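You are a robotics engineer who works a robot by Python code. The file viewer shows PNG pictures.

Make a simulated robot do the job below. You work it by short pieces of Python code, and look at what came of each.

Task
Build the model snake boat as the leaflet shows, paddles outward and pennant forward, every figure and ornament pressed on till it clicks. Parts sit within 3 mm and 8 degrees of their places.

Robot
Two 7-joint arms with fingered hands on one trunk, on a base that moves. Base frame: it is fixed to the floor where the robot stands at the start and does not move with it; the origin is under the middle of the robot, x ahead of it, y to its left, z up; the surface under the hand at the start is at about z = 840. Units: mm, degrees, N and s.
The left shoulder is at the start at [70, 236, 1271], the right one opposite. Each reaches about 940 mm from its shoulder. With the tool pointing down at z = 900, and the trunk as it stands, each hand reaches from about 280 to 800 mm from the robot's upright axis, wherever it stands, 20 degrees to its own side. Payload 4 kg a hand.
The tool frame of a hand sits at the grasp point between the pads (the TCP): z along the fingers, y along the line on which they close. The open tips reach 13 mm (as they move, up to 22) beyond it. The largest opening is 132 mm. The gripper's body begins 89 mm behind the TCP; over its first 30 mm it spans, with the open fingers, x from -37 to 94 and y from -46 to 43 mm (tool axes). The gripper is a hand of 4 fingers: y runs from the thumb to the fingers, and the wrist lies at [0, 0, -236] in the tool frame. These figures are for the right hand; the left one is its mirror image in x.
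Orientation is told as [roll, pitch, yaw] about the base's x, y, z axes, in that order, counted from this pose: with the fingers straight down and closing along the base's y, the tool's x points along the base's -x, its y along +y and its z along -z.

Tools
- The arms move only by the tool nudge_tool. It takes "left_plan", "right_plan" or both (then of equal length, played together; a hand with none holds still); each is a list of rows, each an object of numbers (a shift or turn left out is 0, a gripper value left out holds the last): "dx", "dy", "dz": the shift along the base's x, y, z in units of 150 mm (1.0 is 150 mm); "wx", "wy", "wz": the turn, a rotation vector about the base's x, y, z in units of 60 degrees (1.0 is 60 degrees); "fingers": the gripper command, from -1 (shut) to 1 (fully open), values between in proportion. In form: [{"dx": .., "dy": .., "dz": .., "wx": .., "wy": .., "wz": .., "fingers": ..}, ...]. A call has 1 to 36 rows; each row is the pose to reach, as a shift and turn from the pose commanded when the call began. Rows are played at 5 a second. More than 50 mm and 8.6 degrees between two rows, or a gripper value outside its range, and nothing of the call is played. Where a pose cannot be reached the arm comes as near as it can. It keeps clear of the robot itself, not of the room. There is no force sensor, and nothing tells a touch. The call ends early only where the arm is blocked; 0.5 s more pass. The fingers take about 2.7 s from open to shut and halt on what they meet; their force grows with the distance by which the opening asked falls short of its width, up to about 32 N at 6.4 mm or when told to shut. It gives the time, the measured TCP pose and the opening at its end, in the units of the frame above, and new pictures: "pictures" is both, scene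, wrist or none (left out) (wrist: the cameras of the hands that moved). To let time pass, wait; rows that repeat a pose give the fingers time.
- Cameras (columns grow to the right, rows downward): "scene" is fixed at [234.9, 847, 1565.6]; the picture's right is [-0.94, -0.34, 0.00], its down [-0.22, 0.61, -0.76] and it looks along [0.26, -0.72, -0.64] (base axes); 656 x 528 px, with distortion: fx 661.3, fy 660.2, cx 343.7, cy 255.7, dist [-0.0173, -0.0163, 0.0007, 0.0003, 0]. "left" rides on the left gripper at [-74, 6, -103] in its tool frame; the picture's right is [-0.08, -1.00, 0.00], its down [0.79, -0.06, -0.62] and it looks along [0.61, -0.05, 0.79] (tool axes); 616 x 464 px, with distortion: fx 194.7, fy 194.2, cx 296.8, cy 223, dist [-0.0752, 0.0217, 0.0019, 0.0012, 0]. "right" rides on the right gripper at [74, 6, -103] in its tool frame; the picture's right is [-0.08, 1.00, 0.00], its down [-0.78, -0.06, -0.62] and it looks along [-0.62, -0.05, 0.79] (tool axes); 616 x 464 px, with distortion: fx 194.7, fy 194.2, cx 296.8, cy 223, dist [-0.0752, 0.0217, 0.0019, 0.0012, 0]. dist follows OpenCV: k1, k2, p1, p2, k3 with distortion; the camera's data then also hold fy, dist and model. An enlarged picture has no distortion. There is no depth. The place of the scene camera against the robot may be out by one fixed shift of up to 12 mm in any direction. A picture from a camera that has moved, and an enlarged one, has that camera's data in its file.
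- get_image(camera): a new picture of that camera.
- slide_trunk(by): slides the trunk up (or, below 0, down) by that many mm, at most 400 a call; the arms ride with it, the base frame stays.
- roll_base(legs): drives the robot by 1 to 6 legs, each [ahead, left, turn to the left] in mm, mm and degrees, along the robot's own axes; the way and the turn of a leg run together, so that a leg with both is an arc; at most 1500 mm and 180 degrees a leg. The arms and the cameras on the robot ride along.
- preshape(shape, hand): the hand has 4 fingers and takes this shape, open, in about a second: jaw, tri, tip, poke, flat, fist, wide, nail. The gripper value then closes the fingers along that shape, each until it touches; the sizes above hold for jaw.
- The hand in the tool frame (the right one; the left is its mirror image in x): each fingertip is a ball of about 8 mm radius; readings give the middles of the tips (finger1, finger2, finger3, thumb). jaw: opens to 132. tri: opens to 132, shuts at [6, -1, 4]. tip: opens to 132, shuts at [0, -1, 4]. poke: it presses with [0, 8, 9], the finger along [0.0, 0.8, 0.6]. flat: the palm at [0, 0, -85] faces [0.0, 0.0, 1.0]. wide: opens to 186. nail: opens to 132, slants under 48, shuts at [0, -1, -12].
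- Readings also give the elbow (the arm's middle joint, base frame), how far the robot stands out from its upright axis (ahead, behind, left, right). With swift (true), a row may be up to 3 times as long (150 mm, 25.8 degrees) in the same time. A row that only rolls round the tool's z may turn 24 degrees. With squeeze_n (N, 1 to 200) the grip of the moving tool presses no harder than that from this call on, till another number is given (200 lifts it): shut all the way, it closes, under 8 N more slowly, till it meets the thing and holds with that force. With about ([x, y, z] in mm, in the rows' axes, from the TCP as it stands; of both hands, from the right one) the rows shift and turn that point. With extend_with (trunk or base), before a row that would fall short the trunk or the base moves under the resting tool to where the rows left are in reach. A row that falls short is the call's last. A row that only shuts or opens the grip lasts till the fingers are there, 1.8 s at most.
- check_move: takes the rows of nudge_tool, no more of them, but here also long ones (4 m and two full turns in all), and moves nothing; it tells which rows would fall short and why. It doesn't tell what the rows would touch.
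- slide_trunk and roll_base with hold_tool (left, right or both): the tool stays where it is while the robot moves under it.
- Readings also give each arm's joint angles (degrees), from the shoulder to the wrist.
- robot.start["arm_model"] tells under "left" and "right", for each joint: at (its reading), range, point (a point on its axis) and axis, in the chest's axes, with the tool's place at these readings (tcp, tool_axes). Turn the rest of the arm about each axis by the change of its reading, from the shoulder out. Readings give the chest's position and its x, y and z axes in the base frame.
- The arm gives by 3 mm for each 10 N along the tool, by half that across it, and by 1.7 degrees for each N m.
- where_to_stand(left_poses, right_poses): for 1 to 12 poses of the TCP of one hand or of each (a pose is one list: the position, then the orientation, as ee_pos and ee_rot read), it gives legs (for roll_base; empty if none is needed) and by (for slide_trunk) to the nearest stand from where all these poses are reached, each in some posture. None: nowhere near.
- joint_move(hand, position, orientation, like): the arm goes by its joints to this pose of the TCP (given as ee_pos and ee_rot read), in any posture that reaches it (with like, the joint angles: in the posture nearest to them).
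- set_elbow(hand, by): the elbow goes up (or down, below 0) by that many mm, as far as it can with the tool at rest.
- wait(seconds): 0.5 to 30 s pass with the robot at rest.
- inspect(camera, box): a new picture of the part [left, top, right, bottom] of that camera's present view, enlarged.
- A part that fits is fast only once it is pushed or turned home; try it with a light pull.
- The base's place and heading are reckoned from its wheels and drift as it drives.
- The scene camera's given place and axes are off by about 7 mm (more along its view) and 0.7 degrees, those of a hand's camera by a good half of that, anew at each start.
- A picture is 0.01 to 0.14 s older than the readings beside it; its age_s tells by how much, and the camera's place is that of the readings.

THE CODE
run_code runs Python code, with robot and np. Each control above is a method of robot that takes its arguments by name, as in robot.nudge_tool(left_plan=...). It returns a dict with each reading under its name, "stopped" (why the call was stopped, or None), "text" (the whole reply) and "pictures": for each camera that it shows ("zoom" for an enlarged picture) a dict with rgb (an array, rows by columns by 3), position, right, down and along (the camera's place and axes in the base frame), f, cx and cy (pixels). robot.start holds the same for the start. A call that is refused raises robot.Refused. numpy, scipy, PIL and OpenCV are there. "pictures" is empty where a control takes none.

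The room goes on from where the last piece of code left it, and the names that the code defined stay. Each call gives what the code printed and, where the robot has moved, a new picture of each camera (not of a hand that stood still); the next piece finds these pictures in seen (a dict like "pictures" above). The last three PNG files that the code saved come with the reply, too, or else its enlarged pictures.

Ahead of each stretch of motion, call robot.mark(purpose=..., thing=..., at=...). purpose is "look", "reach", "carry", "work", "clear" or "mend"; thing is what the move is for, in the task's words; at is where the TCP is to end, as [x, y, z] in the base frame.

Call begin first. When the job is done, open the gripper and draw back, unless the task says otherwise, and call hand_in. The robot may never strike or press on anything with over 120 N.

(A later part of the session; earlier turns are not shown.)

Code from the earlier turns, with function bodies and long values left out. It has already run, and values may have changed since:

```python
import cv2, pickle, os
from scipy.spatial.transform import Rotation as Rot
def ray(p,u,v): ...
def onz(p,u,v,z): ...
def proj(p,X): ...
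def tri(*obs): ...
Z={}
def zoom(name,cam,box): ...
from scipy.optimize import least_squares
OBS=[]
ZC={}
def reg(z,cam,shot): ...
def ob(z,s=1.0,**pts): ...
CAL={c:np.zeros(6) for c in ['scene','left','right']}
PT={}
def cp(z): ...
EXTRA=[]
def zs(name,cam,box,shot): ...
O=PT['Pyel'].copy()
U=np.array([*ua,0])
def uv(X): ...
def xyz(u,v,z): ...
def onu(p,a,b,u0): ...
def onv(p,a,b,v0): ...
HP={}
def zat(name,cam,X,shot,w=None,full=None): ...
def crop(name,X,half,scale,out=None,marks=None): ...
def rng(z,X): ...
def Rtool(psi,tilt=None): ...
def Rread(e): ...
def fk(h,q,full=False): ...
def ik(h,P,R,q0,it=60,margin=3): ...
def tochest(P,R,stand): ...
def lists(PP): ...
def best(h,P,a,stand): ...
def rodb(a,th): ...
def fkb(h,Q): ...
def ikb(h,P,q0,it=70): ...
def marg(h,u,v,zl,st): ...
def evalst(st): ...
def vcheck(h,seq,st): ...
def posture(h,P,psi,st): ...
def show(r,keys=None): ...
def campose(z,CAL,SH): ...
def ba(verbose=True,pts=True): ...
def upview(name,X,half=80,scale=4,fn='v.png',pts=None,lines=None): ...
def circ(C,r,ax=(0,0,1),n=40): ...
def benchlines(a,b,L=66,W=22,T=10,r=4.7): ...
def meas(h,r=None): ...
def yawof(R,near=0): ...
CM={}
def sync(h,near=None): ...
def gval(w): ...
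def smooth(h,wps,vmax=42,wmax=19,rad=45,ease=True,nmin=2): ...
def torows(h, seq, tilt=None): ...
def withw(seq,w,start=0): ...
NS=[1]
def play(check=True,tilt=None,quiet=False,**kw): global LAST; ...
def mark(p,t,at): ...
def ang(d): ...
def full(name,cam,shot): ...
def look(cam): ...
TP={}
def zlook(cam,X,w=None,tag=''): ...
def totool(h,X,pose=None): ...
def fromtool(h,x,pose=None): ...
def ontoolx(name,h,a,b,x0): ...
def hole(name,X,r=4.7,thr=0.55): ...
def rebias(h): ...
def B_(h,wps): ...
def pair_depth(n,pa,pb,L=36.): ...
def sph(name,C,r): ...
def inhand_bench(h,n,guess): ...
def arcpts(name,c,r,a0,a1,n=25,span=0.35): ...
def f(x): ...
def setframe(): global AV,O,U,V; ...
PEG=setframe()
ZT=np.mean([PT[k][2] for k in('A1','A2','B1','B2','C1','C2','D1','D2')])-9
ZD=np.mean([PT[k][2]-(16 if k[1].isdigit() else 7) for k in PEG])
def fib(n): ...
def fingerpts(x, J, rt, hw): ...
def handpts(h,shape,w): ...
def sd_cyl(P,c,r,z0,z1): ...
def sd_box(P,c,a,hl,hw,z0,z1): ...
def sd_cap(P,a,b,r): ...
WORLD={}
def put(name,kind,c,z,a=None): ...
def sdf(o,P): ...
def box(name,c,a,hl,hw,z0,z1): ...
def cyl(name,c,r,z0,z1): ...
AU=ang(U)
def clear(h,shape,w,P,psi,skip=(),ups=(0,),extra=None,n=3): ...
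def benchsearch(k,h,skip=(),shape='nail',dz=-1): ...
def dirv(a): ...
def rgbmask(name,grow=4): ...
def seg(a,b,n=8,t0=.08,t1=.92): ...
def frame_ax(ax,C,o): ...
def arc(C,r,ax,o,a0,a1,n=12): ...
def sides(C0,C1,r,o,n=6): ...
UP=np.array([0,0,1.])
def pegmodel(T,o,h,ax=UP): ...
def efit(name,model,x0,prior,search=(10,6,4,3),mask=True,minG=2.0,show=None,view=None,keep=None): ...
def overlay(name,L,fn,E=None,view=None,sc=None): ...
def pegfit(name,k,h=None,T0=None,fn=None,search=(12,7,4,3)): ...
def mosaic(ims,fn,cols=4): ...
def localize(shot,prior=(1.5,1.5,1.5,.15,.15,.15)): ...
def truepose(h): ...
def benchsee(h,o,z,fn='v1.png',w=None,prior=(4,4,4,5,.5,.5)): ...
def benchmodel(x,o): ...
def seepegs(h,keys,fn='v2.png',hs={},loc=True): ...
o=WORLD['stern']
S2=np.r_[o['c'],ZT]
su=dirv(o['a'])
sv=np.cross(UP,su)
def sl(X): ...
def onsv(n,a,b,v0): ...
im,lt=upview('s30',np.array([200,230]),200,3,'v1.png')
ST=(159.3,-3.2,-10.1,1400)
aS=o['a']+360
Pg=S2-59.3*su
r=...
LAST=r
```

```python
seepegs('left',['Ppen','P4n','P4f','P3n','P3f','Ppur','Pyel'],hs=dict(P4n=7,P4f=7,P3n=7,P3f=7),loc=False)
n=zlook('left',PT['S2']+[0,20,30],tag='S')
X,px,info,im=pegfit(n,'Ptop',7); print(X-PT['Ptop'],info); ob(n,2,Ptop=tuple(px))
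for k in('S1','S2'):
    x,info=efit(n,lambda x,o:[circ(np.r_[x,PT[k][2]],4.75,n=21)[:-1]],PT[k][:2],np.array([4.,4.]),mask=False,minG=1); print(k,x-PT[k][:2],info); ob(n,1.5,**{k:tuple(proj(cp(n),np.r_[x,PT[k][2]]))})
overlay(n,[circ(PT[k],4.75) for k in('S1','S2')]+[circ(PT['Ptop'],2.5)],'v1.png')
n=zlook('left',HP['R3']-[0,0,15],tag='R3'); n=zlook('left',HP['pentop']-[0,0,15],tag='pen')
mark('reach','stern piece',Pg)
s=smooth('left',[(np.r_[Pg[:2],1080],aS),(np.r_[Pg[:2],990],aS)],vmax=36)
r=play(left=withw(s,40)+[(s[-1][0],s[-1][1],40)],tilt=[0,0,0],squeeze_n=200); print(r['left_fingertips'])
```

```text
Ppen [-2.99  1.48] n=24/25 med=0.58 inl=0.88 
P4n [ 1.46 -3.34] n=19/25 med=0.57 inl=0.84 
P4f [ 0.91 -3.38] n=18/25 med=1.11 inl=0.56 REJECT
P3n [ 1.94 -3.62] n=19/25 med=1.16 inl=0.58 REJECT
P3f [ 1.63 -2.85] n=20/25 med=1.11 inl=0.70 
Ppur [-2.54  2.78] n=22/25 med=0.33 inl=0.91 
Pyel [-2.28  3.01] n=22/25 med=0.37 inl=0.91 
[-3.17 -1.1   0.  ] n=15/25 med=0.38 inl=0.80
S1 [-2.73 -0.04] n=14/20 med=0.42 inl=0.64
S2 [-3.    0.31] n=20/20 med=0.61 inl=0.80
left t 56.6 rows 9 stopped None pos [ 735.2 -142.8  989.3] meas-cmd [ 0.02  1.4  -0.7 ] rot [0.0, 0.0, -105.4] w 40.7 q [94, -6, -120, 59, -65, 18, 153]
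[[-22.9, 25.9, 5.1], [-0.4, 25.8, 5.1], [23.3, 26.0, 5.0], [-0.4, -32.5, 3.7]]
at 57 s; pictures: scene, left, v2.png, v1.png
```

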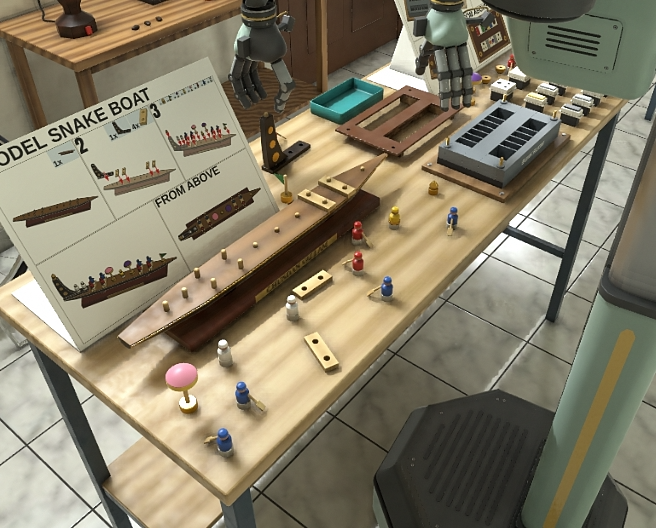

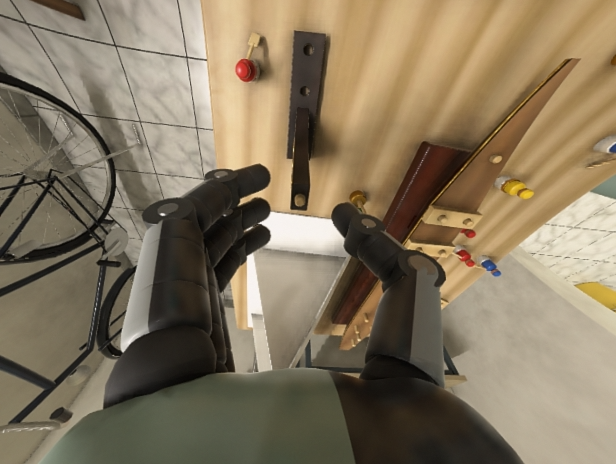

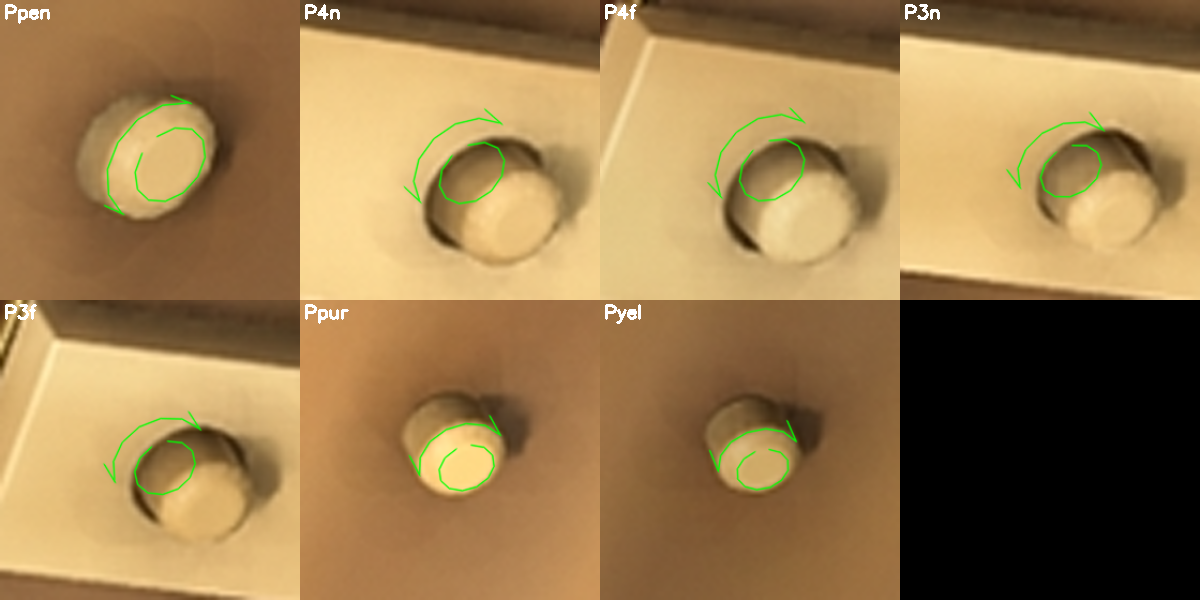

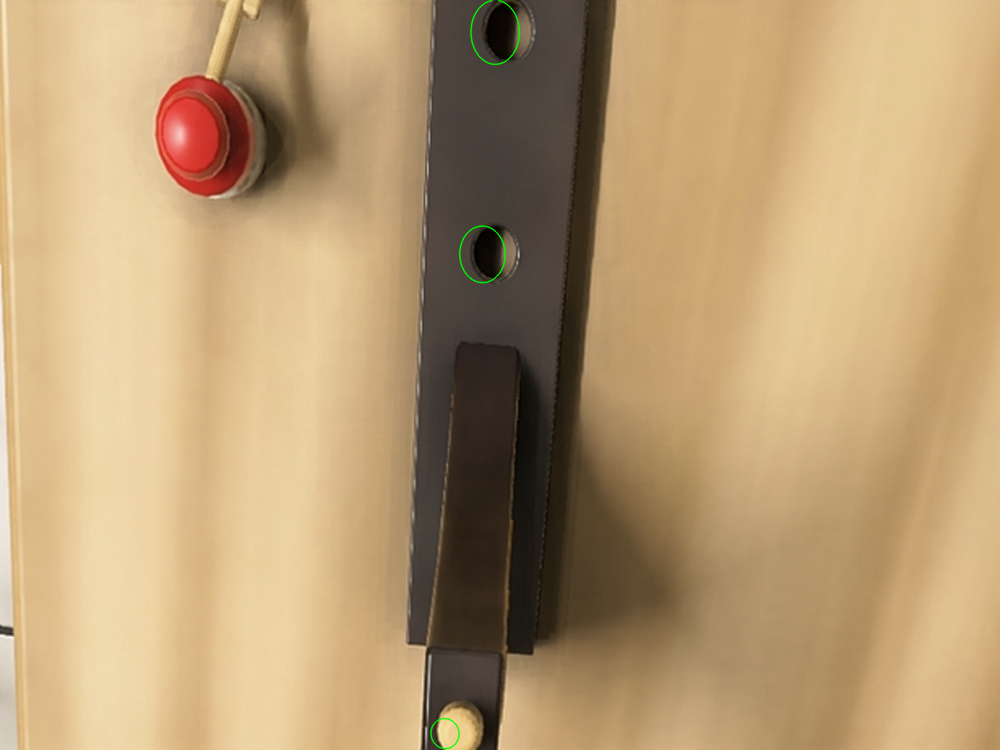

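```python
def pegmodel(T,o,h,ax=UP):
    L=[arc(T,2.5,ax,o,0,330,12)]+sides(T-ax*1.7,T-ax*max(h-1,3),4,o,5 if h>10 else 3)+[arc(T-ax*1.5,4,ax,o,-80,80,7)]
    d=o-T; 
    if d@ax/np.linalg.norm(d)>0.72: L.append(arc(T-ax*1.5,4,ax,o,100,260,9))
    else: L+= [arc(T-ax*1.5,4,ax,o,100,125,3),arc(T-ax*1.5,4,ax,o,235,260,3)]
    L.append(arc(T-ax*h,4,ax,o,-70,70,6))
    return L
def coarse(name,L,R=30,cap=8.,mask=True):
    p=cp(name); im=cv2.GaussianBlur(Z[name]['rgb'].astype(np.float32),(0,0),1.3); gx=cv2.Sobel(im,-1,1,0)/8; gy=cv2.Sobel(im,-1,0,1)/8
    q=[np.atleast_2d(proj(p,l)) for l in L]; tg=np.vstack([np.gradient(a,axis=0) for a in q]); q=np.vstack(q); nr=np.c_[-tg[:,1],tg[:,0]]; nr/=np.linalg.norm(nr,axis=1)[:,None]+1e-9
    Hh,W=im.shape[:2]; M=rgbmask(name) if mask else np.zeros((Hh,W),bool); R=int(R); d=np.arange(-R,R+1); S_=np.zeros((len(d),len(d)))
    for a,n_ in zip(q,nr):
        xi=np.clip(int(round(a[0]))+d,0,W-1); yi=np.clip(int(round(a[1]))+d,0,Hh-1); ix=np.ix_(yi,xi)
        g=np.linalg.norm(gx[ix]*n_[0]+gy[ix]*n_[1],axis=2)-np.linalg.norm(-gx[ix]*n_[1]+gy[ix]*n_[0],axis=2); S_+=np.tanh(np.maximum(g,0)/cap*2)*~M[ix]
    S_*=np.exp(-.5*(d[:,None]**2+d[None]**2)/(2.5*R)**2); j,i=np.unravel_index(S_.argmax(),S_.shape); return np.array([d[i],d[j]]),S_.max()/len(q)
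def pegfit(name,k,h=None,T0=None,rng=4.5):
    T=PT[k] if T0 is None else T0; h=h or PH.get(k,7); p=cp(name)
    sc=np.linalg.norm(proj(p,T+p['right'])-proj(p,T)); dpx,score=coarse(name,pegmodel(T,p['position'],h),min(rng*sc,60),cap=4.)
    T1=onz(p,*(proj(p,T)+dpx),T[2])
    x,info=efit(name,lambda x,o:pegmodel(np.r_[x,T[2]],o,h),T1[:2],np.array([4.,4.]),search=(4,3,3),minG=1.)
    X=np.r_[x,T[2]]; px=proj(p,X); L=pegmodel(X,p['position'],h); q=proj(p,np.vstack(L)); c=(q.min(0)+q.max(0))/2; hw=max((q.max(0)-q.min(0)).max()/2+12,35)
    try:
        im=overlay(name,L,None,view=(c[0]-hw,c[1]-hw,c[0]+hw,c[1]+hw),sc=4); im=cv2.resize(im,(300,300))
    except Exception: im=np.zeros((300,300,3),np.uint8)
    cv2.putText(im,k,(4,18),0,.6,(255,255,255),2)
    return X,px,'sc=%.2f '%score+info,im
PH={k:16 for k in PEG if k[1].isdigit()}; PH.update(P4n=7,P4f=7,P3n=7,P3f=7)
def pegsin(names,fn='v2.png'):
    ims=[]
    for n,k in names:
        X,px,info,im=pegfit(n,k); a,b=map(int,info.split()[1][2:].split('/')); good=a>0.7*b and float(info.split('inl=')[1])>0.65 and float(info[3:7])>0.4
        OBS[:]=[o for o in OBS if not(o[0]==n and o[1]==k)]
        if good: ob(n,1.5,**{k:tuple(px)})
        else: cv2.putText(im,'REJECT',(4,40),0,.6,(255,0,0),2)
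        ims.append(im); print(k,(X-PT[k])[:2],info,'' if good else 'REJECT')
    if fn: mosaic(ims,fn)
def seepegs(h,keys,fn='v2.png',loc=True):
    names=[(zlook(h,PT[k]-[0,0,3],tag=k),k) for k in keys]; pegsin(names,fn)
    if loc: localize(ZC[names[0][0]][1])
old=sorted({o[0] for o in OBS if o[0].startswith('lm') and 'zP' in o[0]})[0].split('z')[0]; print(old)
pegsin([(old+'z'+k,k) for k in ['Ppen','P4n','P4f','P3n','P3f','Ppur','Pyel']]+[(old+'zS','Ptop')],'v1.png')
seepegs('left',['Ppen','P4n','P4f','P3f','Ptop'],loc=False)
nS=zlook('left',(PT['S1']+PT['S2'])/2,tag='S'); nR3=zlook('left',HP['R3']+[-3,-10,-15],tag='R3')
nm=zlook('left',fromtool('left',[0,0,5]),w=150,tag='f'); overlay(nm,[sph(nm,fromtool('left',t),r_) for t,r_ in zip(LAST['left_fingertips'],(7.4,7.4,7.4,9.8))],'v3.png',sc=2)
```

```text
lm26
Ppen [-2.93  1.45] sc=0.94 n=38/40 med=0.63 inl=0.92 
P4n [-2.17  1.89] sc=0.89 n=34/40 med=0.68 inl=0.76 
P4f [-2.46  1.48] sc=0.87 n=34/40 med=1.01 inl=0.68 
P3n [-2.22  1.69] sc=0.81 n=35/40 med=1.17 inl=0.63 REJECT
P3f [-1.74  1.82] sc=0.86 n=37/40 med=1.28 inl=0.70 
Ppur [-2.51  2.65] sc=0.94 n=37/40 med=0.42 inl=0.89 
Pyel [-2.32  2.95] sc=0.95 n=36/40 med=0.39 inl=0.92 
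Ptop [-2.54  0.78] sc=0.73 n=22/40 med=0.38 inl=0.86 REJECT
Ppen [-2.58  2.91] sc=0.91 n=36/37 med=0.54 inl=0.75 
P4n [-2.87  4.25] sc=0.81 n=33/37 med=0.47 inl=0.76 
P4f [-2.23  3.64] sc=0.72 n=36/37 med=0.83 inl=0.72 
P3f [-2.4  -3.09] sc=0.58 n=32/37 med=1.09 inl=0.75 
Ptop [-1.49  2.29] sc=0.29 n=16/40 med=0.59 inl=0.69 REJECT
at 57 s; pictures: v1.png, v2.png, v3.png
```

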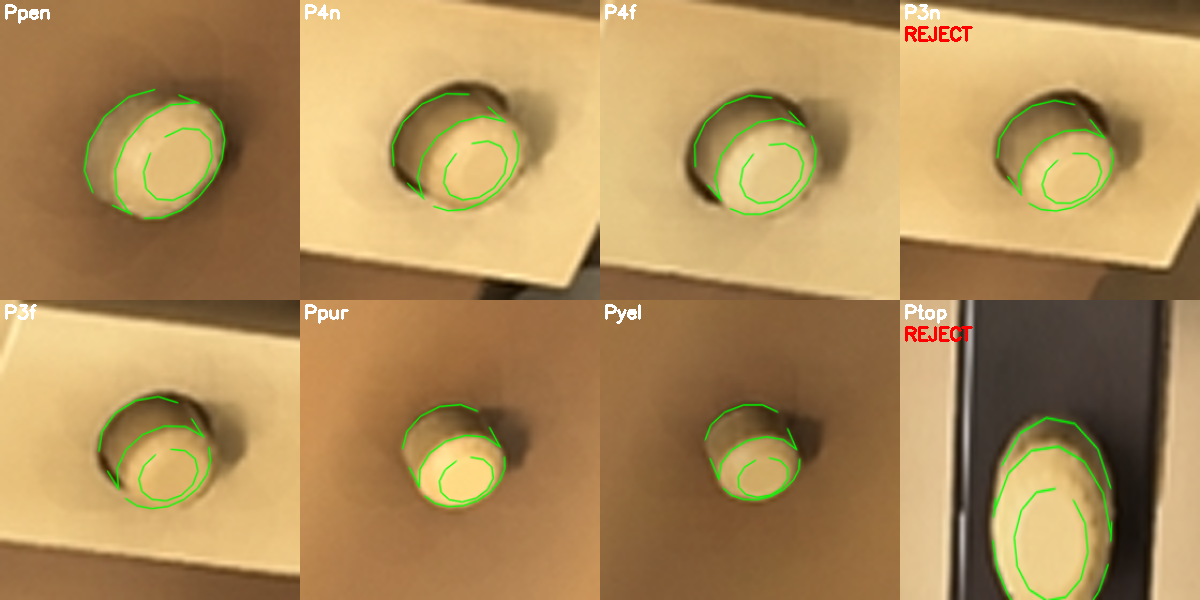

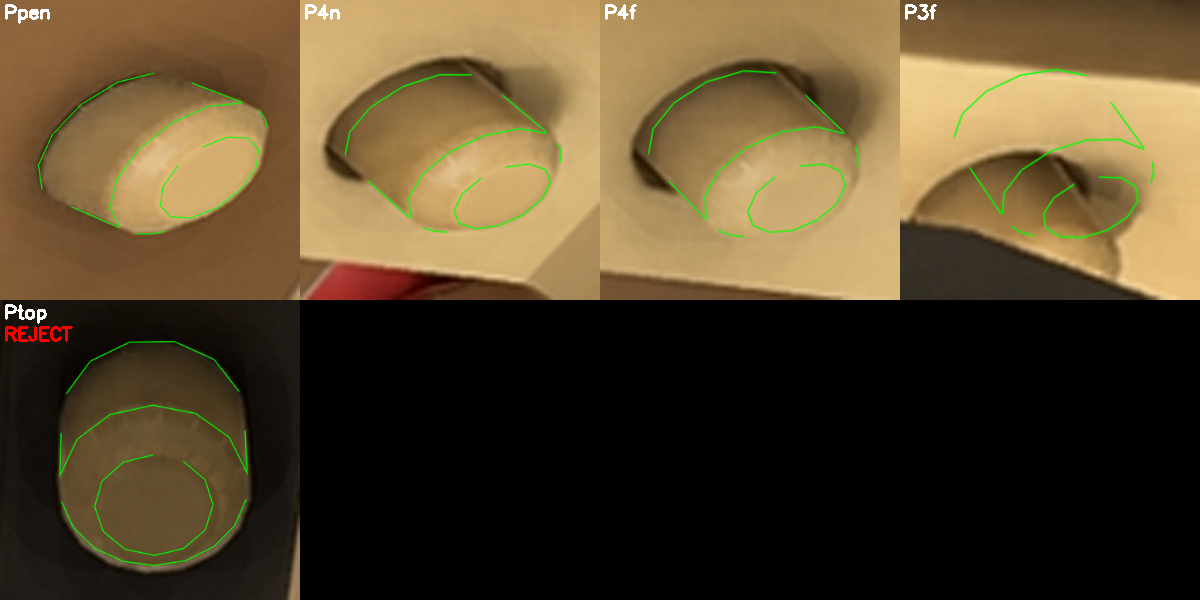

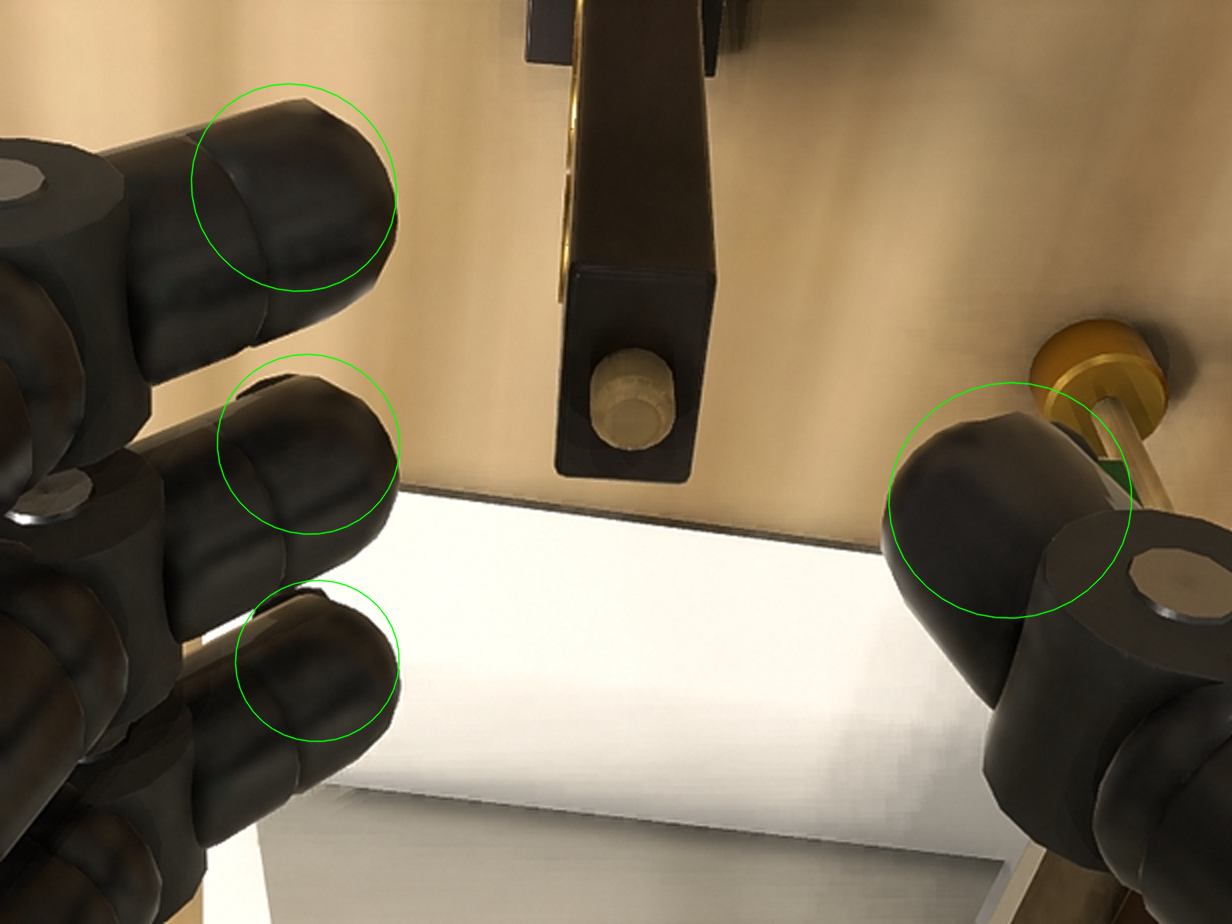

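```python
sh=ZC[nm][1]; pose=TP[sh]; print(sh)
OBS[:]=[o for o in OBS if o[0]!=sh+'zP3f']
for n in (old+'zS',sh+'zPtop'):
    X,px,info,im=pegfit(n,'Ptop'); ob(n,2,Ptop=tuple(px))
cs=[(147,104,52),(155,232,45),(160,337,40)]
arcs=[arcpts(nm,np.array(c[:2]),c[2],-35,55) for c in cs]+[arcpts(nm,np.array([498,265]),58,150,225)]
T=[np.array([-23,25.9,5]),np.array([0,25.9,5]),np.array([23,25.9,5]),np.array([0,-32.3,3.7])]
def f(x):
    C=dict(CAL); c=CAL['left'].copy(); c[:3]=x[:3]; C['left']=c; p=campose(nm,C,{}); r=[]
    for i,(A,t) in enumerate(zip(arcs,T)):
        X=fromtool('left',t,pose)
        for a,b in A:
            o_,d=ray(p,a,b); r.append(np.linalg.norm(np.cross(X-o_,d))-(x[3] if i<3 else x[4]))
    return np.array(r)
s=least_squares(f,[0,0,0,8,9],loss='soft_l1',f_scale=.15); print(s.x,np.std(s.fun),CAL['left'])
lc=s.x[:3].copy(); EXTRA.append(lambda P,C:(C['left'][:3]-lc)/[.4,.4,.7])
for k in('S1','S2'):
    T0=PT[k]+[-2,2,0]; x,info=efit(nS,lambda x,o:[circ(np.r_[x,T0[2]],4.75,n=21)[:-1]],T0[:2],np.array([4.,4.]),search=(16,10,6,3),mask=False,minG=.6); print(k,x-PT[k][:2],info); ob(nS,2,**{k:tuple(proj(cp(nS),np.r_[x,T0[2]]))})
ba()
overlay(nS,[circ(PT[k],4.75) for k in('S1','S2')],'v1.png')
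```

```text
lm27
[ 1.7  -1.33  1.33  7.68 10.18] 0.07319378757561214 [ 1.64  0.93 -0.2  -0.2  -0.32 -0.14]
S1 [-2.04  1.09] n=20/20 med=0.81 inl=0.80
S2 [-2.01  1.45] n=20/20 med=0.73 inl=0.85
cost 26.1 406
scene [ -3.39   5.44 -12.21  -0.61   0.38  -0.17] +- [2.83 3.17 2.03 0.16 0.14 0.14]
left [ 1.63 -1.12  1.   -0.31 -0.32 -0.13] +- [0.38 0.4  0.61 0.13 0.1  0.14]
right [-1.29 -0.68 -0.5  -0.07 -0.09  0.02] +- [0.39 0.38 0.54 0.13 0.13 0.12]
g0 [ 0.48 -1.27  0.05 -0.01 -0.    0.15] +- [1.32 1.57 0.46 0.05 0.05 0.11]
l0 [-0.38 -0.27 -0.12 -0.    0.05 -0.04]
l1 [-0.3  -0.37  1.2  -0.03  0.05 -0.08]
lm26 [ 0.53  0.08 -0.25 -0.02 -0.07  0.03]
lm27 [ 0.17 -0.47  0.26 -0.05 -0.01  0.08]
r0 [ 0.39  0.25  0.27 -0.01 -0.05  0.01]
r1 [ 0.14  0.33 -0.75 -0.01 -0.   -0.08]
rm13 [ 0.21 -0.26 -0.75 -0.02  0.02  0.08]
rm2 [ 0.78  0.01  0.43 -0.   -0.04 -0.01]
rm21 [-0.4   0.35 -0.39  0.04  0.02 -0.03]
rm8 [-0.93  0.2   0.03  0.01  0.05  0.02]
rm9 [-0.23  0.04  0.14 -0.    0.    0.  ]
A1 [482.04 264.85 851.  ] [-112.04 -174.22  851.  ] +- [1.   0.8  1.12]
A2 [455.31 288.7  851.15] [-126.01 -207.21  851.15] +- [1.07 0.91 1.19]
B1 [538.91 166.77 850.61] [-37.51 -88.78 850.61] +- [0.82 0.75 1.02]
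B2 [523.79 133.99 850.57] [ -1.6  -92.53 850.57] +- [0.78 0.71 0.97]
C1 [402.02 -27.78 850.58] [ 190.77 -155.7   850.58] +- [0.67 0.66 0.91]
C2 [369.62 -12.47 850.75] [ 186.72 -191.3   850.75] +- [0.67 0.67 0.93]
D1 [ 434.41 -109.65  850.49] [257.84 -98.66 850.49] +- [0.69 0.68 0.95]
D2 [ 399.22 -102.88  850.35] [ 262.76 -134.16  850.35] +- [0.69 0.68 1.03]
Ppen [ 535.83 -114.65  904.98] [229.9   -1.04 904.98] +- [0.63 0.64 0.82]
P4f [577.24 -49.89 913.91] [155.25  17.31 913.91] +- [0.6  0.67 0.79]
P4n [543.29 -38.03 914.16] [154.96 -18.66 914.16] +- [0.6  0.63 0.8 ]
P3f [595.22   2.32 914.14] [100.03  17.5  914.14] +- [0.62 0.67 0.8 ]
P3n [561.02  13.99 914.14] [100.   -18.63 914.14] +- [0.62 0.64 0.84]
Ppur [594.2   55.37 905.32] [ 50.14  -0.55 905.32] +- [0.65 0.69 0.82]
Pyel [610.37 102.62 905.42] [  0.19  -0.47 905.42] +- [0.69 0.73 0.83]
Ppink [626.37 150.05 905.32] [-49.86  -0.6  905.32] +- [0.77 0.78 0.96]
P2f [659.92 191.24 914.13] [-99.65  17.89 914.13] +- [0.84 0.83 1.  ]
P2n [625.91 202.77 914.4 ] [-99.62 -18.02 914.4 ] +- [0.83 0.79 0.97]
P1n [643.66 254.93 914.45] [-154.71  -18.02  914.45] +- [0.92 0.83 1.03]
bow [ 510.85 -184.38  898.53] [303.96  -2.22 898.53] +- [1.17 1.52 1.75]
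S1 [ 708.22 -234.92  848.5 ] [288.22 200.91 848.5 ] +- [0.88 0.88 1.35]
S2 [ 717.49 -201.06  848.89] [253.18 198.78 848.89] +- [0.85 0.88 1.27]
F1 [ 627.36 -300.22  865.41] [376.09 145.4  865.41] +- [1.18 1.83 1.7 ]
F2 [ 518.49 -262.99  865.6 ] [375.92  30.34 865.6 ] +- [1.16 1.59 1.8 ]
P0a [684.64 320.08 914.81] [-229.59   -0.21  914.81] +- [1.05 0.92 1.11]
P0b [673.49 286.85 914.53] [-194.55   -0.07  914.53] +- [0.99 0.89 1.08]
P1f [677.53 243.16 914.28] [-154.49   17.83  914.28] +- [0.93 0.87 1.05]
Ptop [ 735.03 -138.46  966.38] [188.26 195.22 966.38] +- [0.7  0.84 0.92]
at 57 s; pictures: v1.png
```

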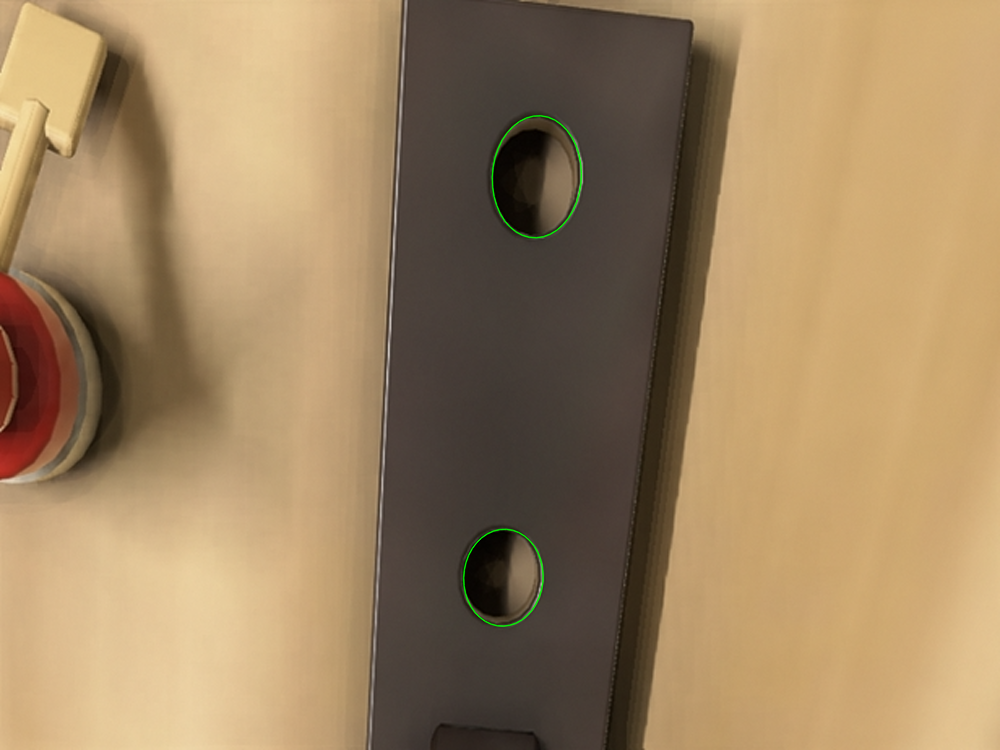

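```python
def refresh():
    global ZT,ZD,AU
    setframe(); AU=ang(U); ZT=np.mean([PT[k][2] for k in('A1','A2','B1','B2','C1','C2','D1','D2')])-9; ZD=np.mean([PT[k][2]-(16 if k[1].isdigit() else 7) for k in PEG]); print('ZT',ZT,'ZD',ZD,O,AV)
refresh(); PEG.update(Ppen=(230,0),P0b=(-195,0),P0a=(-230,0))
su=PT['S1']-PT['Ptop']; su[2]=0; su/=np.linalg.norm(su); aS=ang(su)+360; print(aS,ang(PT['S1']-PT['S2'])+360,(PT['S2']-PT['Ptop'])@su)
def goal(h,X,xt,psi):
    # command that puts tool point xt on world point X at yaw psi, corrected by the camera-measured pose
    P,R=truepose(h); Pn=np.array(X)-Rtool(psi)@np.array(xt,float)
    return CM[h]['P']+Pn-P, CM[h]['psi']+(psi-yawof(R,psi)+180)%360-180
G_=PT['S2']-59.3*su; G_[2]=PT['Ptop'][2]-126+47
T,a_=goal('left',G_,[0,-1,5],aS); print(T-CM['left']['P'],a_)
s=smooth('left',[(np.r_[T[:2],CM['left']['P'][2]-15],a_),(T,a_)],vmax=24,rad=10)
r=play(left=s)
r=play(left=[(T,a_,7)]); print(r['left_fingertips'])
nm=zlook('left',fromtool('left',[-20,0,15]),w=220,tag='f'); ns=zlook('scene',G_+[0,0,20])
```

```text
ZT 841.68624213216 ZD 898.284802716207 [610.41 102.63   0.  ] -18.903589536039487
254.46628442967224 254.69316645546377 65.01108858665621
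[ -0.95  -0.85 -97.12] 254.30269227430057
left t 58.2 rows 6 stopped None pos [ 733.9 -143.5  894.3] meas-cmd [-0.33  1.55  1.42] rot [-0.1, 0.0, -105.9] w 40.3 q [81, -11, -120, 43, -63, 13, 144]
left t 59.9 rows 1 stopped None pos [ 733.8 -143.6  894.3] meas-cmd [-0.43  1.45  1.42] rot [0.0, 0.0, -105.9] w 13.6 q [81, -11, -120, 44, -63, 13, 144]
[[-23.1, 11.5, 4.1], [0.7, 15.3, 4.7], [23.1, 6.8, 2.2], [-0.5, -9.5, -0.3]]
at 60 s; pictures: scene, left, 223_zoom.png, 225_zoom.png
```

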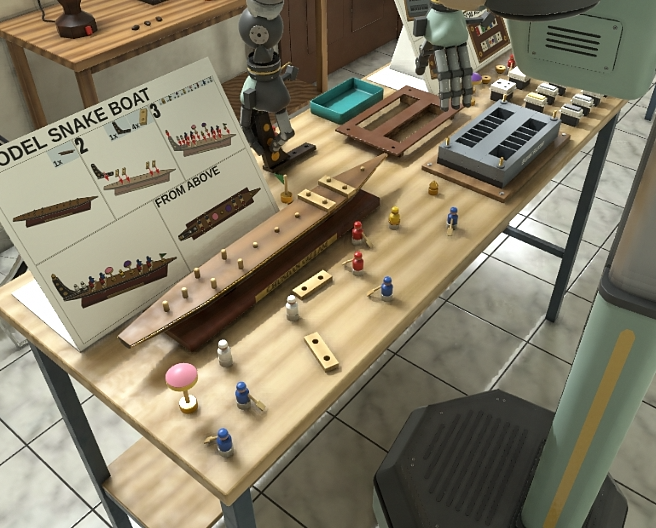

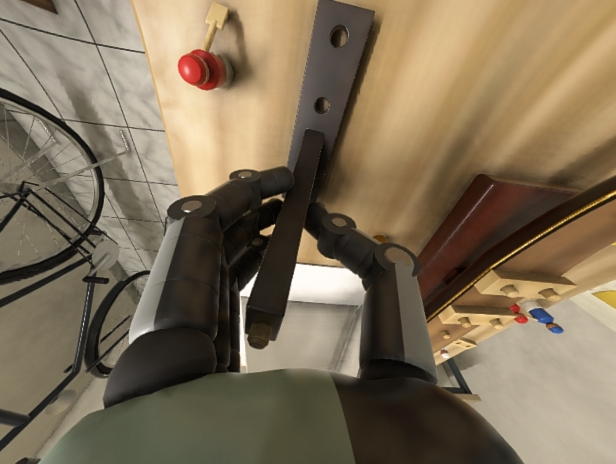

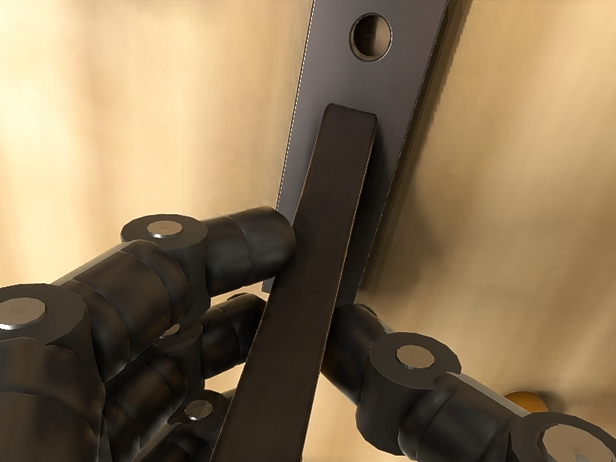

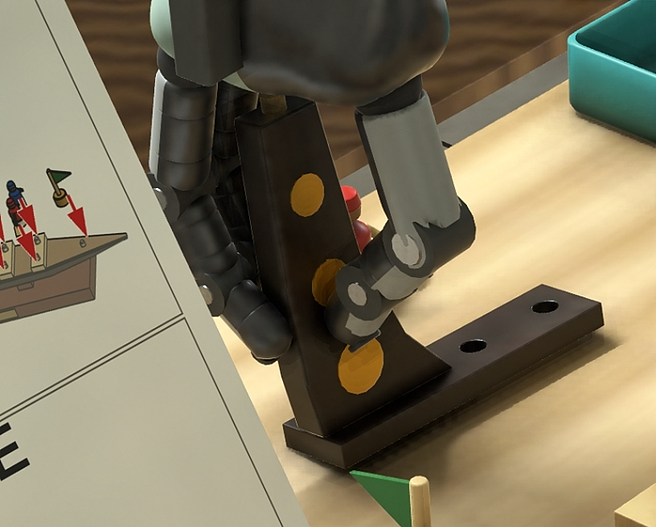

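```python
SL=dict(f=47.5,a=-75,w=15,t=8)
def sternpts(x):
    R=Rot.from_euler('ZYX',[x[3],x[5],x[4]],degrees=True).as_matrix(); return lambda a,b,z=0:x[:3]+R@[a,b,z],R
def sternfit(name,x0,pts,prior=(10,10,10,15,15,15)):
    def f(x):
        P,R=sternpts(x); return np.r_[np.concatenate([(proj(cp(n),P(*m))-[a,b])/sg for n,m,a,b,sg in pts]),(x-x0)/prior]
    s=least_squares(f,x0); print('res',np.round(s.fun[:-6],1)); return s.x
sh=ZC[nm][1]; TOPP=(-65,0,117.5)
x0=np.r_[PT['S2'],aS,0,0]
x=sternfit(nm,x0,[(sh,(35,0,0),339.5,36,.7),(nm,(0,0,0),371,37,1.5),(sh,TOPP,258,342,1.5),(ns,(35,0,0),545,306.5,1),(ns,(0,0,0),473,346,1)])
print(x,x-x0)
```

```text
res [-1.9  1.5 -1.3  0.4  0.1 -0.3  2.  -0.5  1.7 -0.5]
[ 706.97 -197.3   851.52  247.09   -8.24    0.04] [-10.52   3.76   2.63  -7.37  -8.24   0.04]
at 60 s; pictures: none, as the robot has not moved
```

```python
mark('carry','stern piece',xyz(-289,0,950))
P=CM['left']['P'].copy(); a_=CM['left']['psi']
r=play(left=[(P+[0,0,z],a_) for z in (6,16,30,48,66,78)]); print(r['left_fingertips'])
nm=zlook('left',fromtool('left',[-70,-10,45]),w=160,tag='f'); nt=zlook('left',fromtool('left',[5,10,-70]),tag='t'); ns=zlook('scene',meas('left')[0]+su*30+[0,0,-20],w=130)
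```

```text
left t 61.6 rows 6 stopped None pos [ 734.8 -144.1  971. ] meas-cmd [0.57 0.95 0.12] rot [0.0, 0.0, -105.9] w 11.5 q [88, -6, -113, 54, -70, 12, 147]
[[-23.1, 11.5, 4.1], [0.7, 15.3, 4.7], [22.8, 7.7, 3.6], [0.6, -11.4, 1.0]]
at 62 s; pictures: scene, left, 230_zoom.png, 231_zoom.png, 233_zoom.png
```

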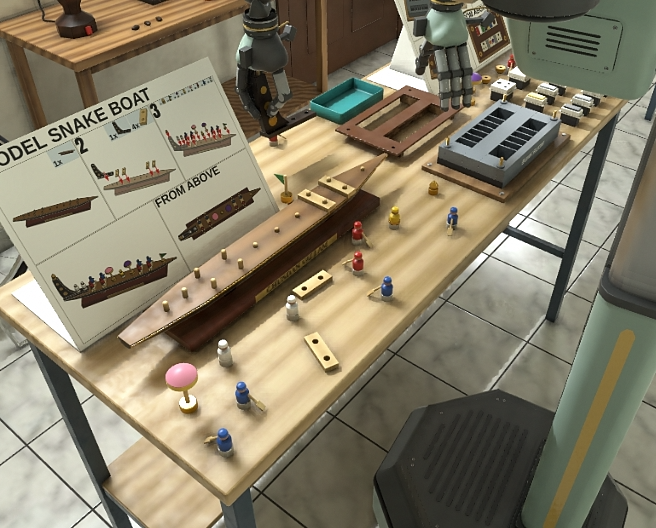

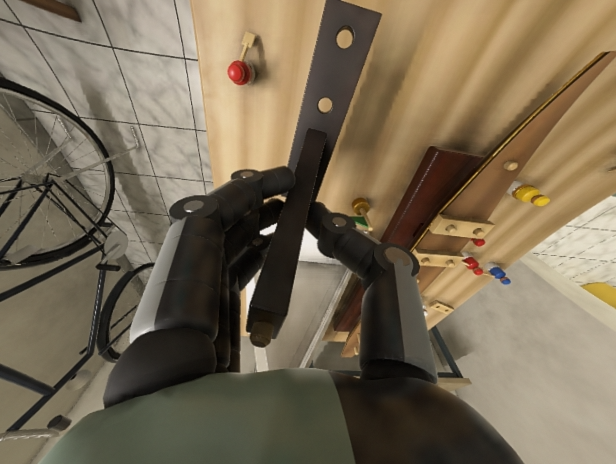

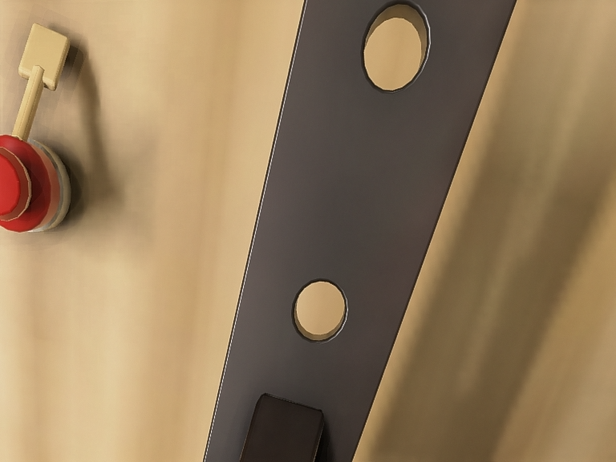

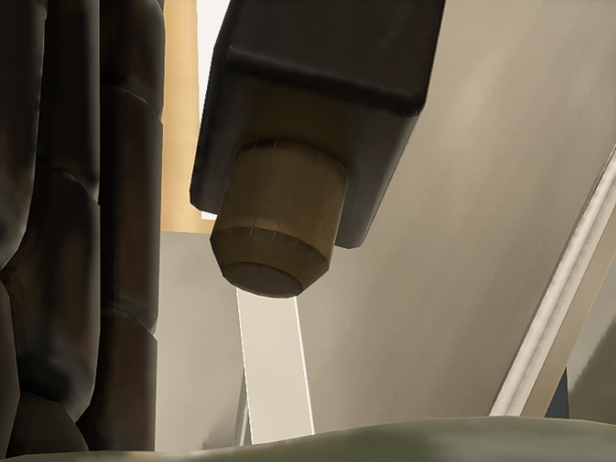

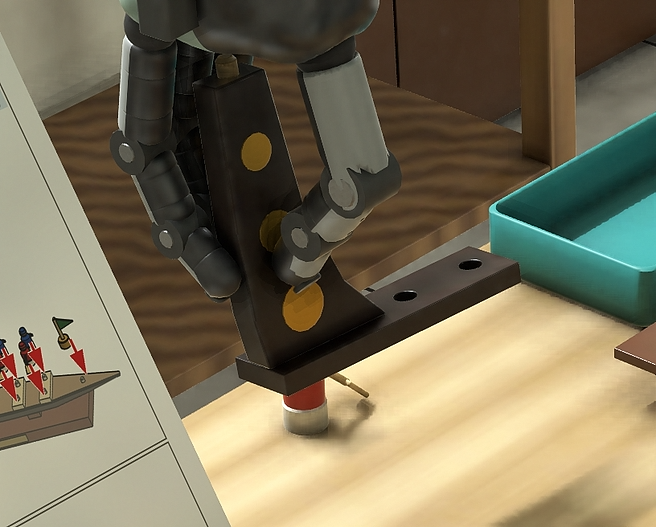

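```python
x=sternfit(nm,x+[0,0,77,0,0,0],[(nm,(35,0,0),396,46,1),(nm,(0,0,0),320,311,1),(nt,TOPP,262,279,6),(ns,(35,0,0),470,264,3),(ns,(0,0,0),405,295.5,3),(ns,TOPP,226,58,3)])
P,R=meas('left'); Pf,Ro=sternpts(x); HS=dict(p=totool('left',x[:3]),R=R.T@Ro); print(x,HS['p'])
def poseto(h,Rn):
    # split a wanted tool rotation into yaw and tilt
    psi=yawof(Rn,CM[h]['psi']); return psi,Rot.from_matrix(Rn@Rtool(psi).T).as_rotvec(degrees=True)
Rwant=Rot.from_euler('z',AU,degrees=True).as_matrix()@HS['R'].T
psi,tl=poseto('left',Rwant); S2w=PT['P0a']+[0,0,9+12]; T=S2w-Rwant@HS['p']; print(psi,tl,T,uv(T))
s=smooth('left',[(xyz(180,110,1000),psi-16),(xyz(110,35,1002),psi-28),(xyz(-120,15,1002),psi-14),(T+[0,0,22],psi),(T,psi)],vmax=40,wmax=6,rad=60)
print(len(s))
rows,_=torows('left',s,tl); print(robot.check_move(left_plan=rows)['text'])
for P_,a in s[::2]: print(uv(P_),round(a),clear('left','jaw',14,P_,a,skip=('stern',),n=1))
```

```text
res [-0.  -0.2 -0.3  0.6  0.  -0.4  1.2 -0.5  1.2 -0.3  0.4 -0.2]
[ 704.86 -197.79  929.55  245.07   -8.     -0.85] [-59.84 -14.08  41.45]
260.21617423216907 [-1.78 -7.85 -0.03] [702.95 377.95 978.38] [-290.46   -1.64  978.38]
17
every row is in reach
left fingertips at the last pose, as now bent (base frame): [[711.0, 354.0, 976.0], [718.0, 376.0, 975.0], [716.0, 400.0, 975.0], [693.0, 381.0, 976.0]]
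[191.48 180.63 976.47] 252 [(60.5, 'leaf')]
[172.84 111.32 996.63] 244 [(55.5, 'leaf')]
[ 121.72   52.96 1001.51] 236 [(60.3, 'leaf')]
[  47.54   29.57 1002.  ] 236 [(80.2, 'leaf')]
[ -30.79   22.76 1002.  ] 241 [(85.5, 'Ppink')]
[-109.12   15.84 1001.9 ] 246 [(76.4, 'P2f')]
[-187.4     8.42 1001.36] 252 [(75.2, 'P0b')]
[-265.6     0.79  999.22] 258 [(74.8, 'P0a')]
[-290.46   -1.64  978.38] 260 [(63.5, 'P0a')]
at 62 s; pictures: scene
```

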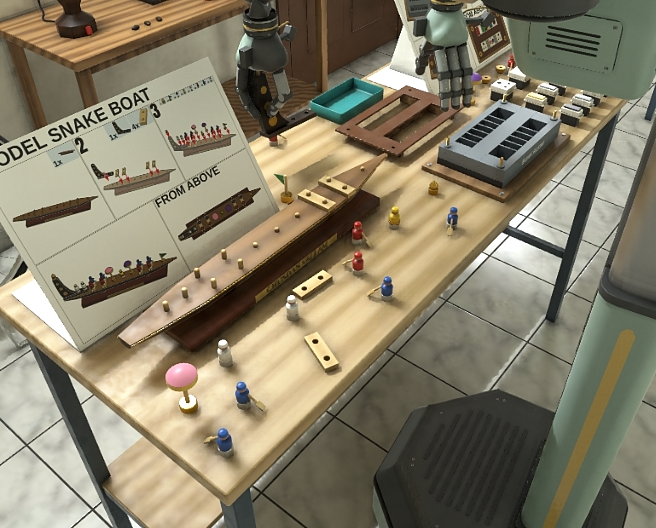

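```python
r=play(left=s,tilt=tl); print(r['left_fingertips'])
nm=zlook('left',fromtool('left',[-72,-12,45]),w=190,tag='f'); nt=zlook('left',fromtool('left',[5,10,-70]),tag='t'); ns=zlook('scene',xyz(-225,0,925),w=110)
```

```text
left t 66.1 rows 17 stopped None pos [703.8 379.2 977.7] meas-cmd [ 0.85  1.25 -0.68] rot [8.1, -0.3, -100.0] w 10.2 q [101, 76, -123, 102, -60, -5, 115]
[[-22.3, 11.4, 3.6], [0.7, 15.3, 4.7], [23.8, 9.3, 3.1], [-0.4, -11.4, 2.0]]
at 66 s; pictures: scene, left, 240_zoom.png, 241_zoom.png, 243_zoom.png
```

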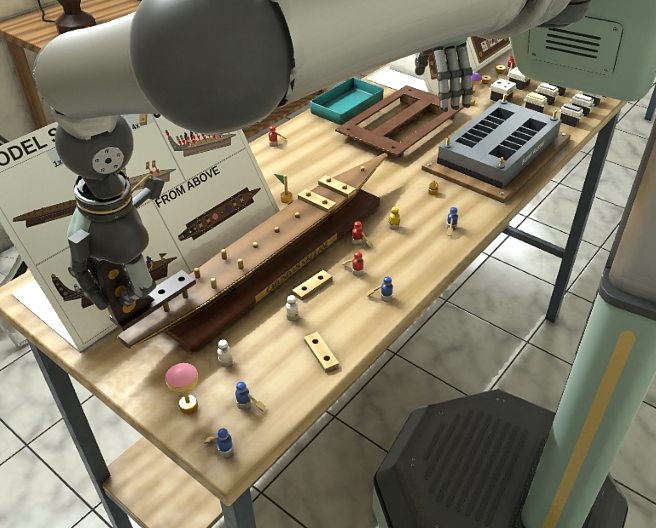

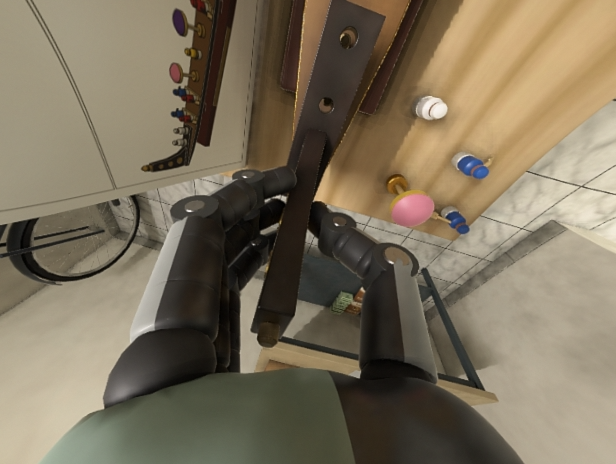

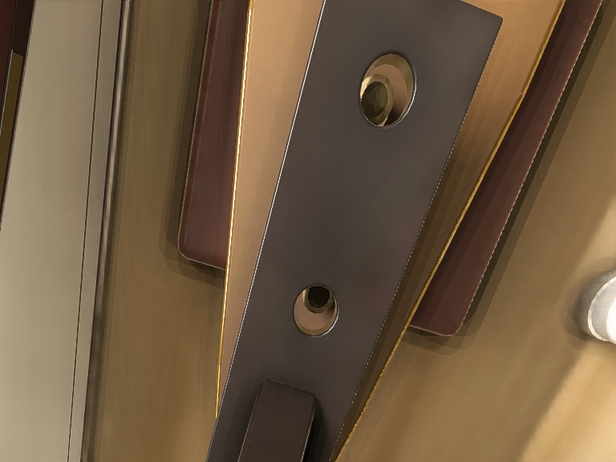

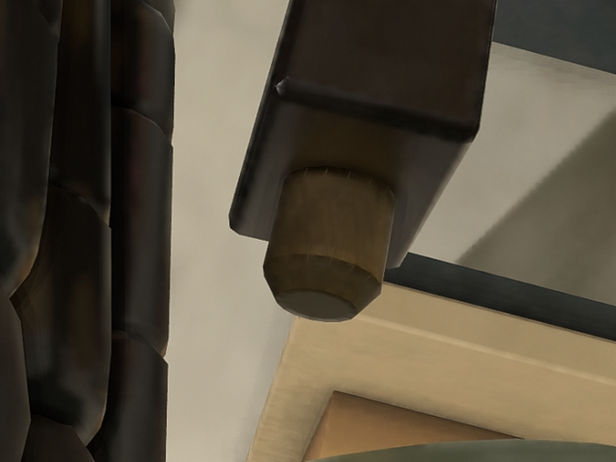

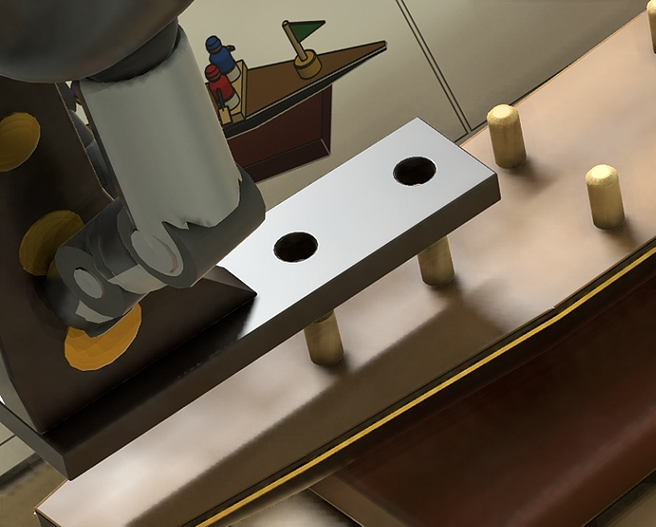

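```python
ob(nm,1,P0b=(376,98),P0a=(318,297.5)); localize(ZC[nm][1],prior=(1.5,1.5,1.2,.15,.15,.15))
hs=[hole(ns,xyz(u_,-1,936))[1] for u_ in(-195,-230)]; print(hs)
P,R=truepose('left'); x0=np.r_[fromtool('left',HS['p'],(P,R)),AU,0,0]
x=sternfit(nm,x0,[(nm,(35,0,0),388,89,.8),(nm,(0,0,0),315.5,309.5,.8),(nt,TOPP,313,305,8),(ns,(35,0,0),*hs[0],.8),(ns,(0,0,0),*hs[1],.8),(ns,(47.5,15,0),417,117,2),(ns,(47.5,-15,0),497,172,2),(ns,(-75,-15,-9),68,480,3)])
Pf,Ro=sternpts(x); print(x[3]-AU,x[4:],'holes',uv(Pf(35,0,0)),uv(Pf(0,0,0)),'bottoms',uv(Pf(35,0,-9)),uv(Pf(0,0,-9)),'pegs',uv(PT['P0b']),uv(PT['P0a']))
```

```text
localize lm31 [ 1.27 -0.73 -1.44 -0.02 -0.04  0.05] res {'P0b': [-1.1, 0.3], 'P0a': [1.2, -0.6]}
[array([414.04, 170.62]), array([295.3 , 246.63])]
res [-2.1  0.6 -3.1  2.7 -0.5  0.9  4.  -0.7  3.1 -0.4  0.9 -1.6  1.   0.9  1.   1.1]
-2.8337998516442866 [ 2.62 -0.13] holes [-196.02   -1.37  935.24] [-230.98    0.36  935.16] bottoms [-195.98   -0.96  926.25] [-230.94    0.77  926.17] pegs [-194.73   -0.    914.53] [-229.77   -0.22  914.81]
at 66 s; pictures: none, as the robot has not moved
```

```python
P,R=truepose('left'); HS=dict(p=totool('left',x[:3],(P,R)),R=R.T@Ro)
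Rw=Rot.from_euler('z',AU,degrees=True).as_matrix()@HS['R'].T
dR=Rw@R.T; Rc=dR@CM['left']['R']; psi,tl=poseto('left',Rc)
S2w=np.r_[((PT['P0a']+PT['P0b'])/2-17.5*U)[:2],x[2]]; T=CM['left']['P']+(S2w-Rw@HS['p'])-P; print(T-CM['left']['P'],psi,tl)
rows=[(T-[0,0,z],psi) for z in (4,8,11,14,17.5)]
# the squaring is done in the first row
c=CM['left']; plan=[]
for P_,a in rows:
    d=(P_-c['P'])/150; w=Rot.from_matrix(Rc@c['R'].T).as_rotvec(degrees=True)/60; plan.append(dict(dx=d[0],dy=d[1],dz=d[2],wx=w[0],wy=w[1],wz=w[2]))
r=robot.nudge_tool(left_plan=plan); LAST=r; NS[0]+=1; CM['left']=dict(P=rows[-1][0],R=Rc,psi=psi); show(r,['stopped','left_ee_pos','left_ee_rot','left_width']); print(meas('left')[0]-CM['left']['P'])
nm=zlook('left',fromtool('left',[-72,-12,45]),w=190,tag='f'); ns=zlook('scene',xyz(-225,0,915),w=110)
```

```text
[-1.95 -0.81  0.23] 262.96823567636795 [-0.43 -5.49  0.01]
stopped: None | left_ee_pos: [701.1, 380.1, 962.0] | left_ee_rot: [5.4, 0.1, -97.2] | left_width: 10.1
[0.1  2.96 0.89]
at 68 s; pictures: scene, left, 247_zoom.png, 249_zoom.png
```

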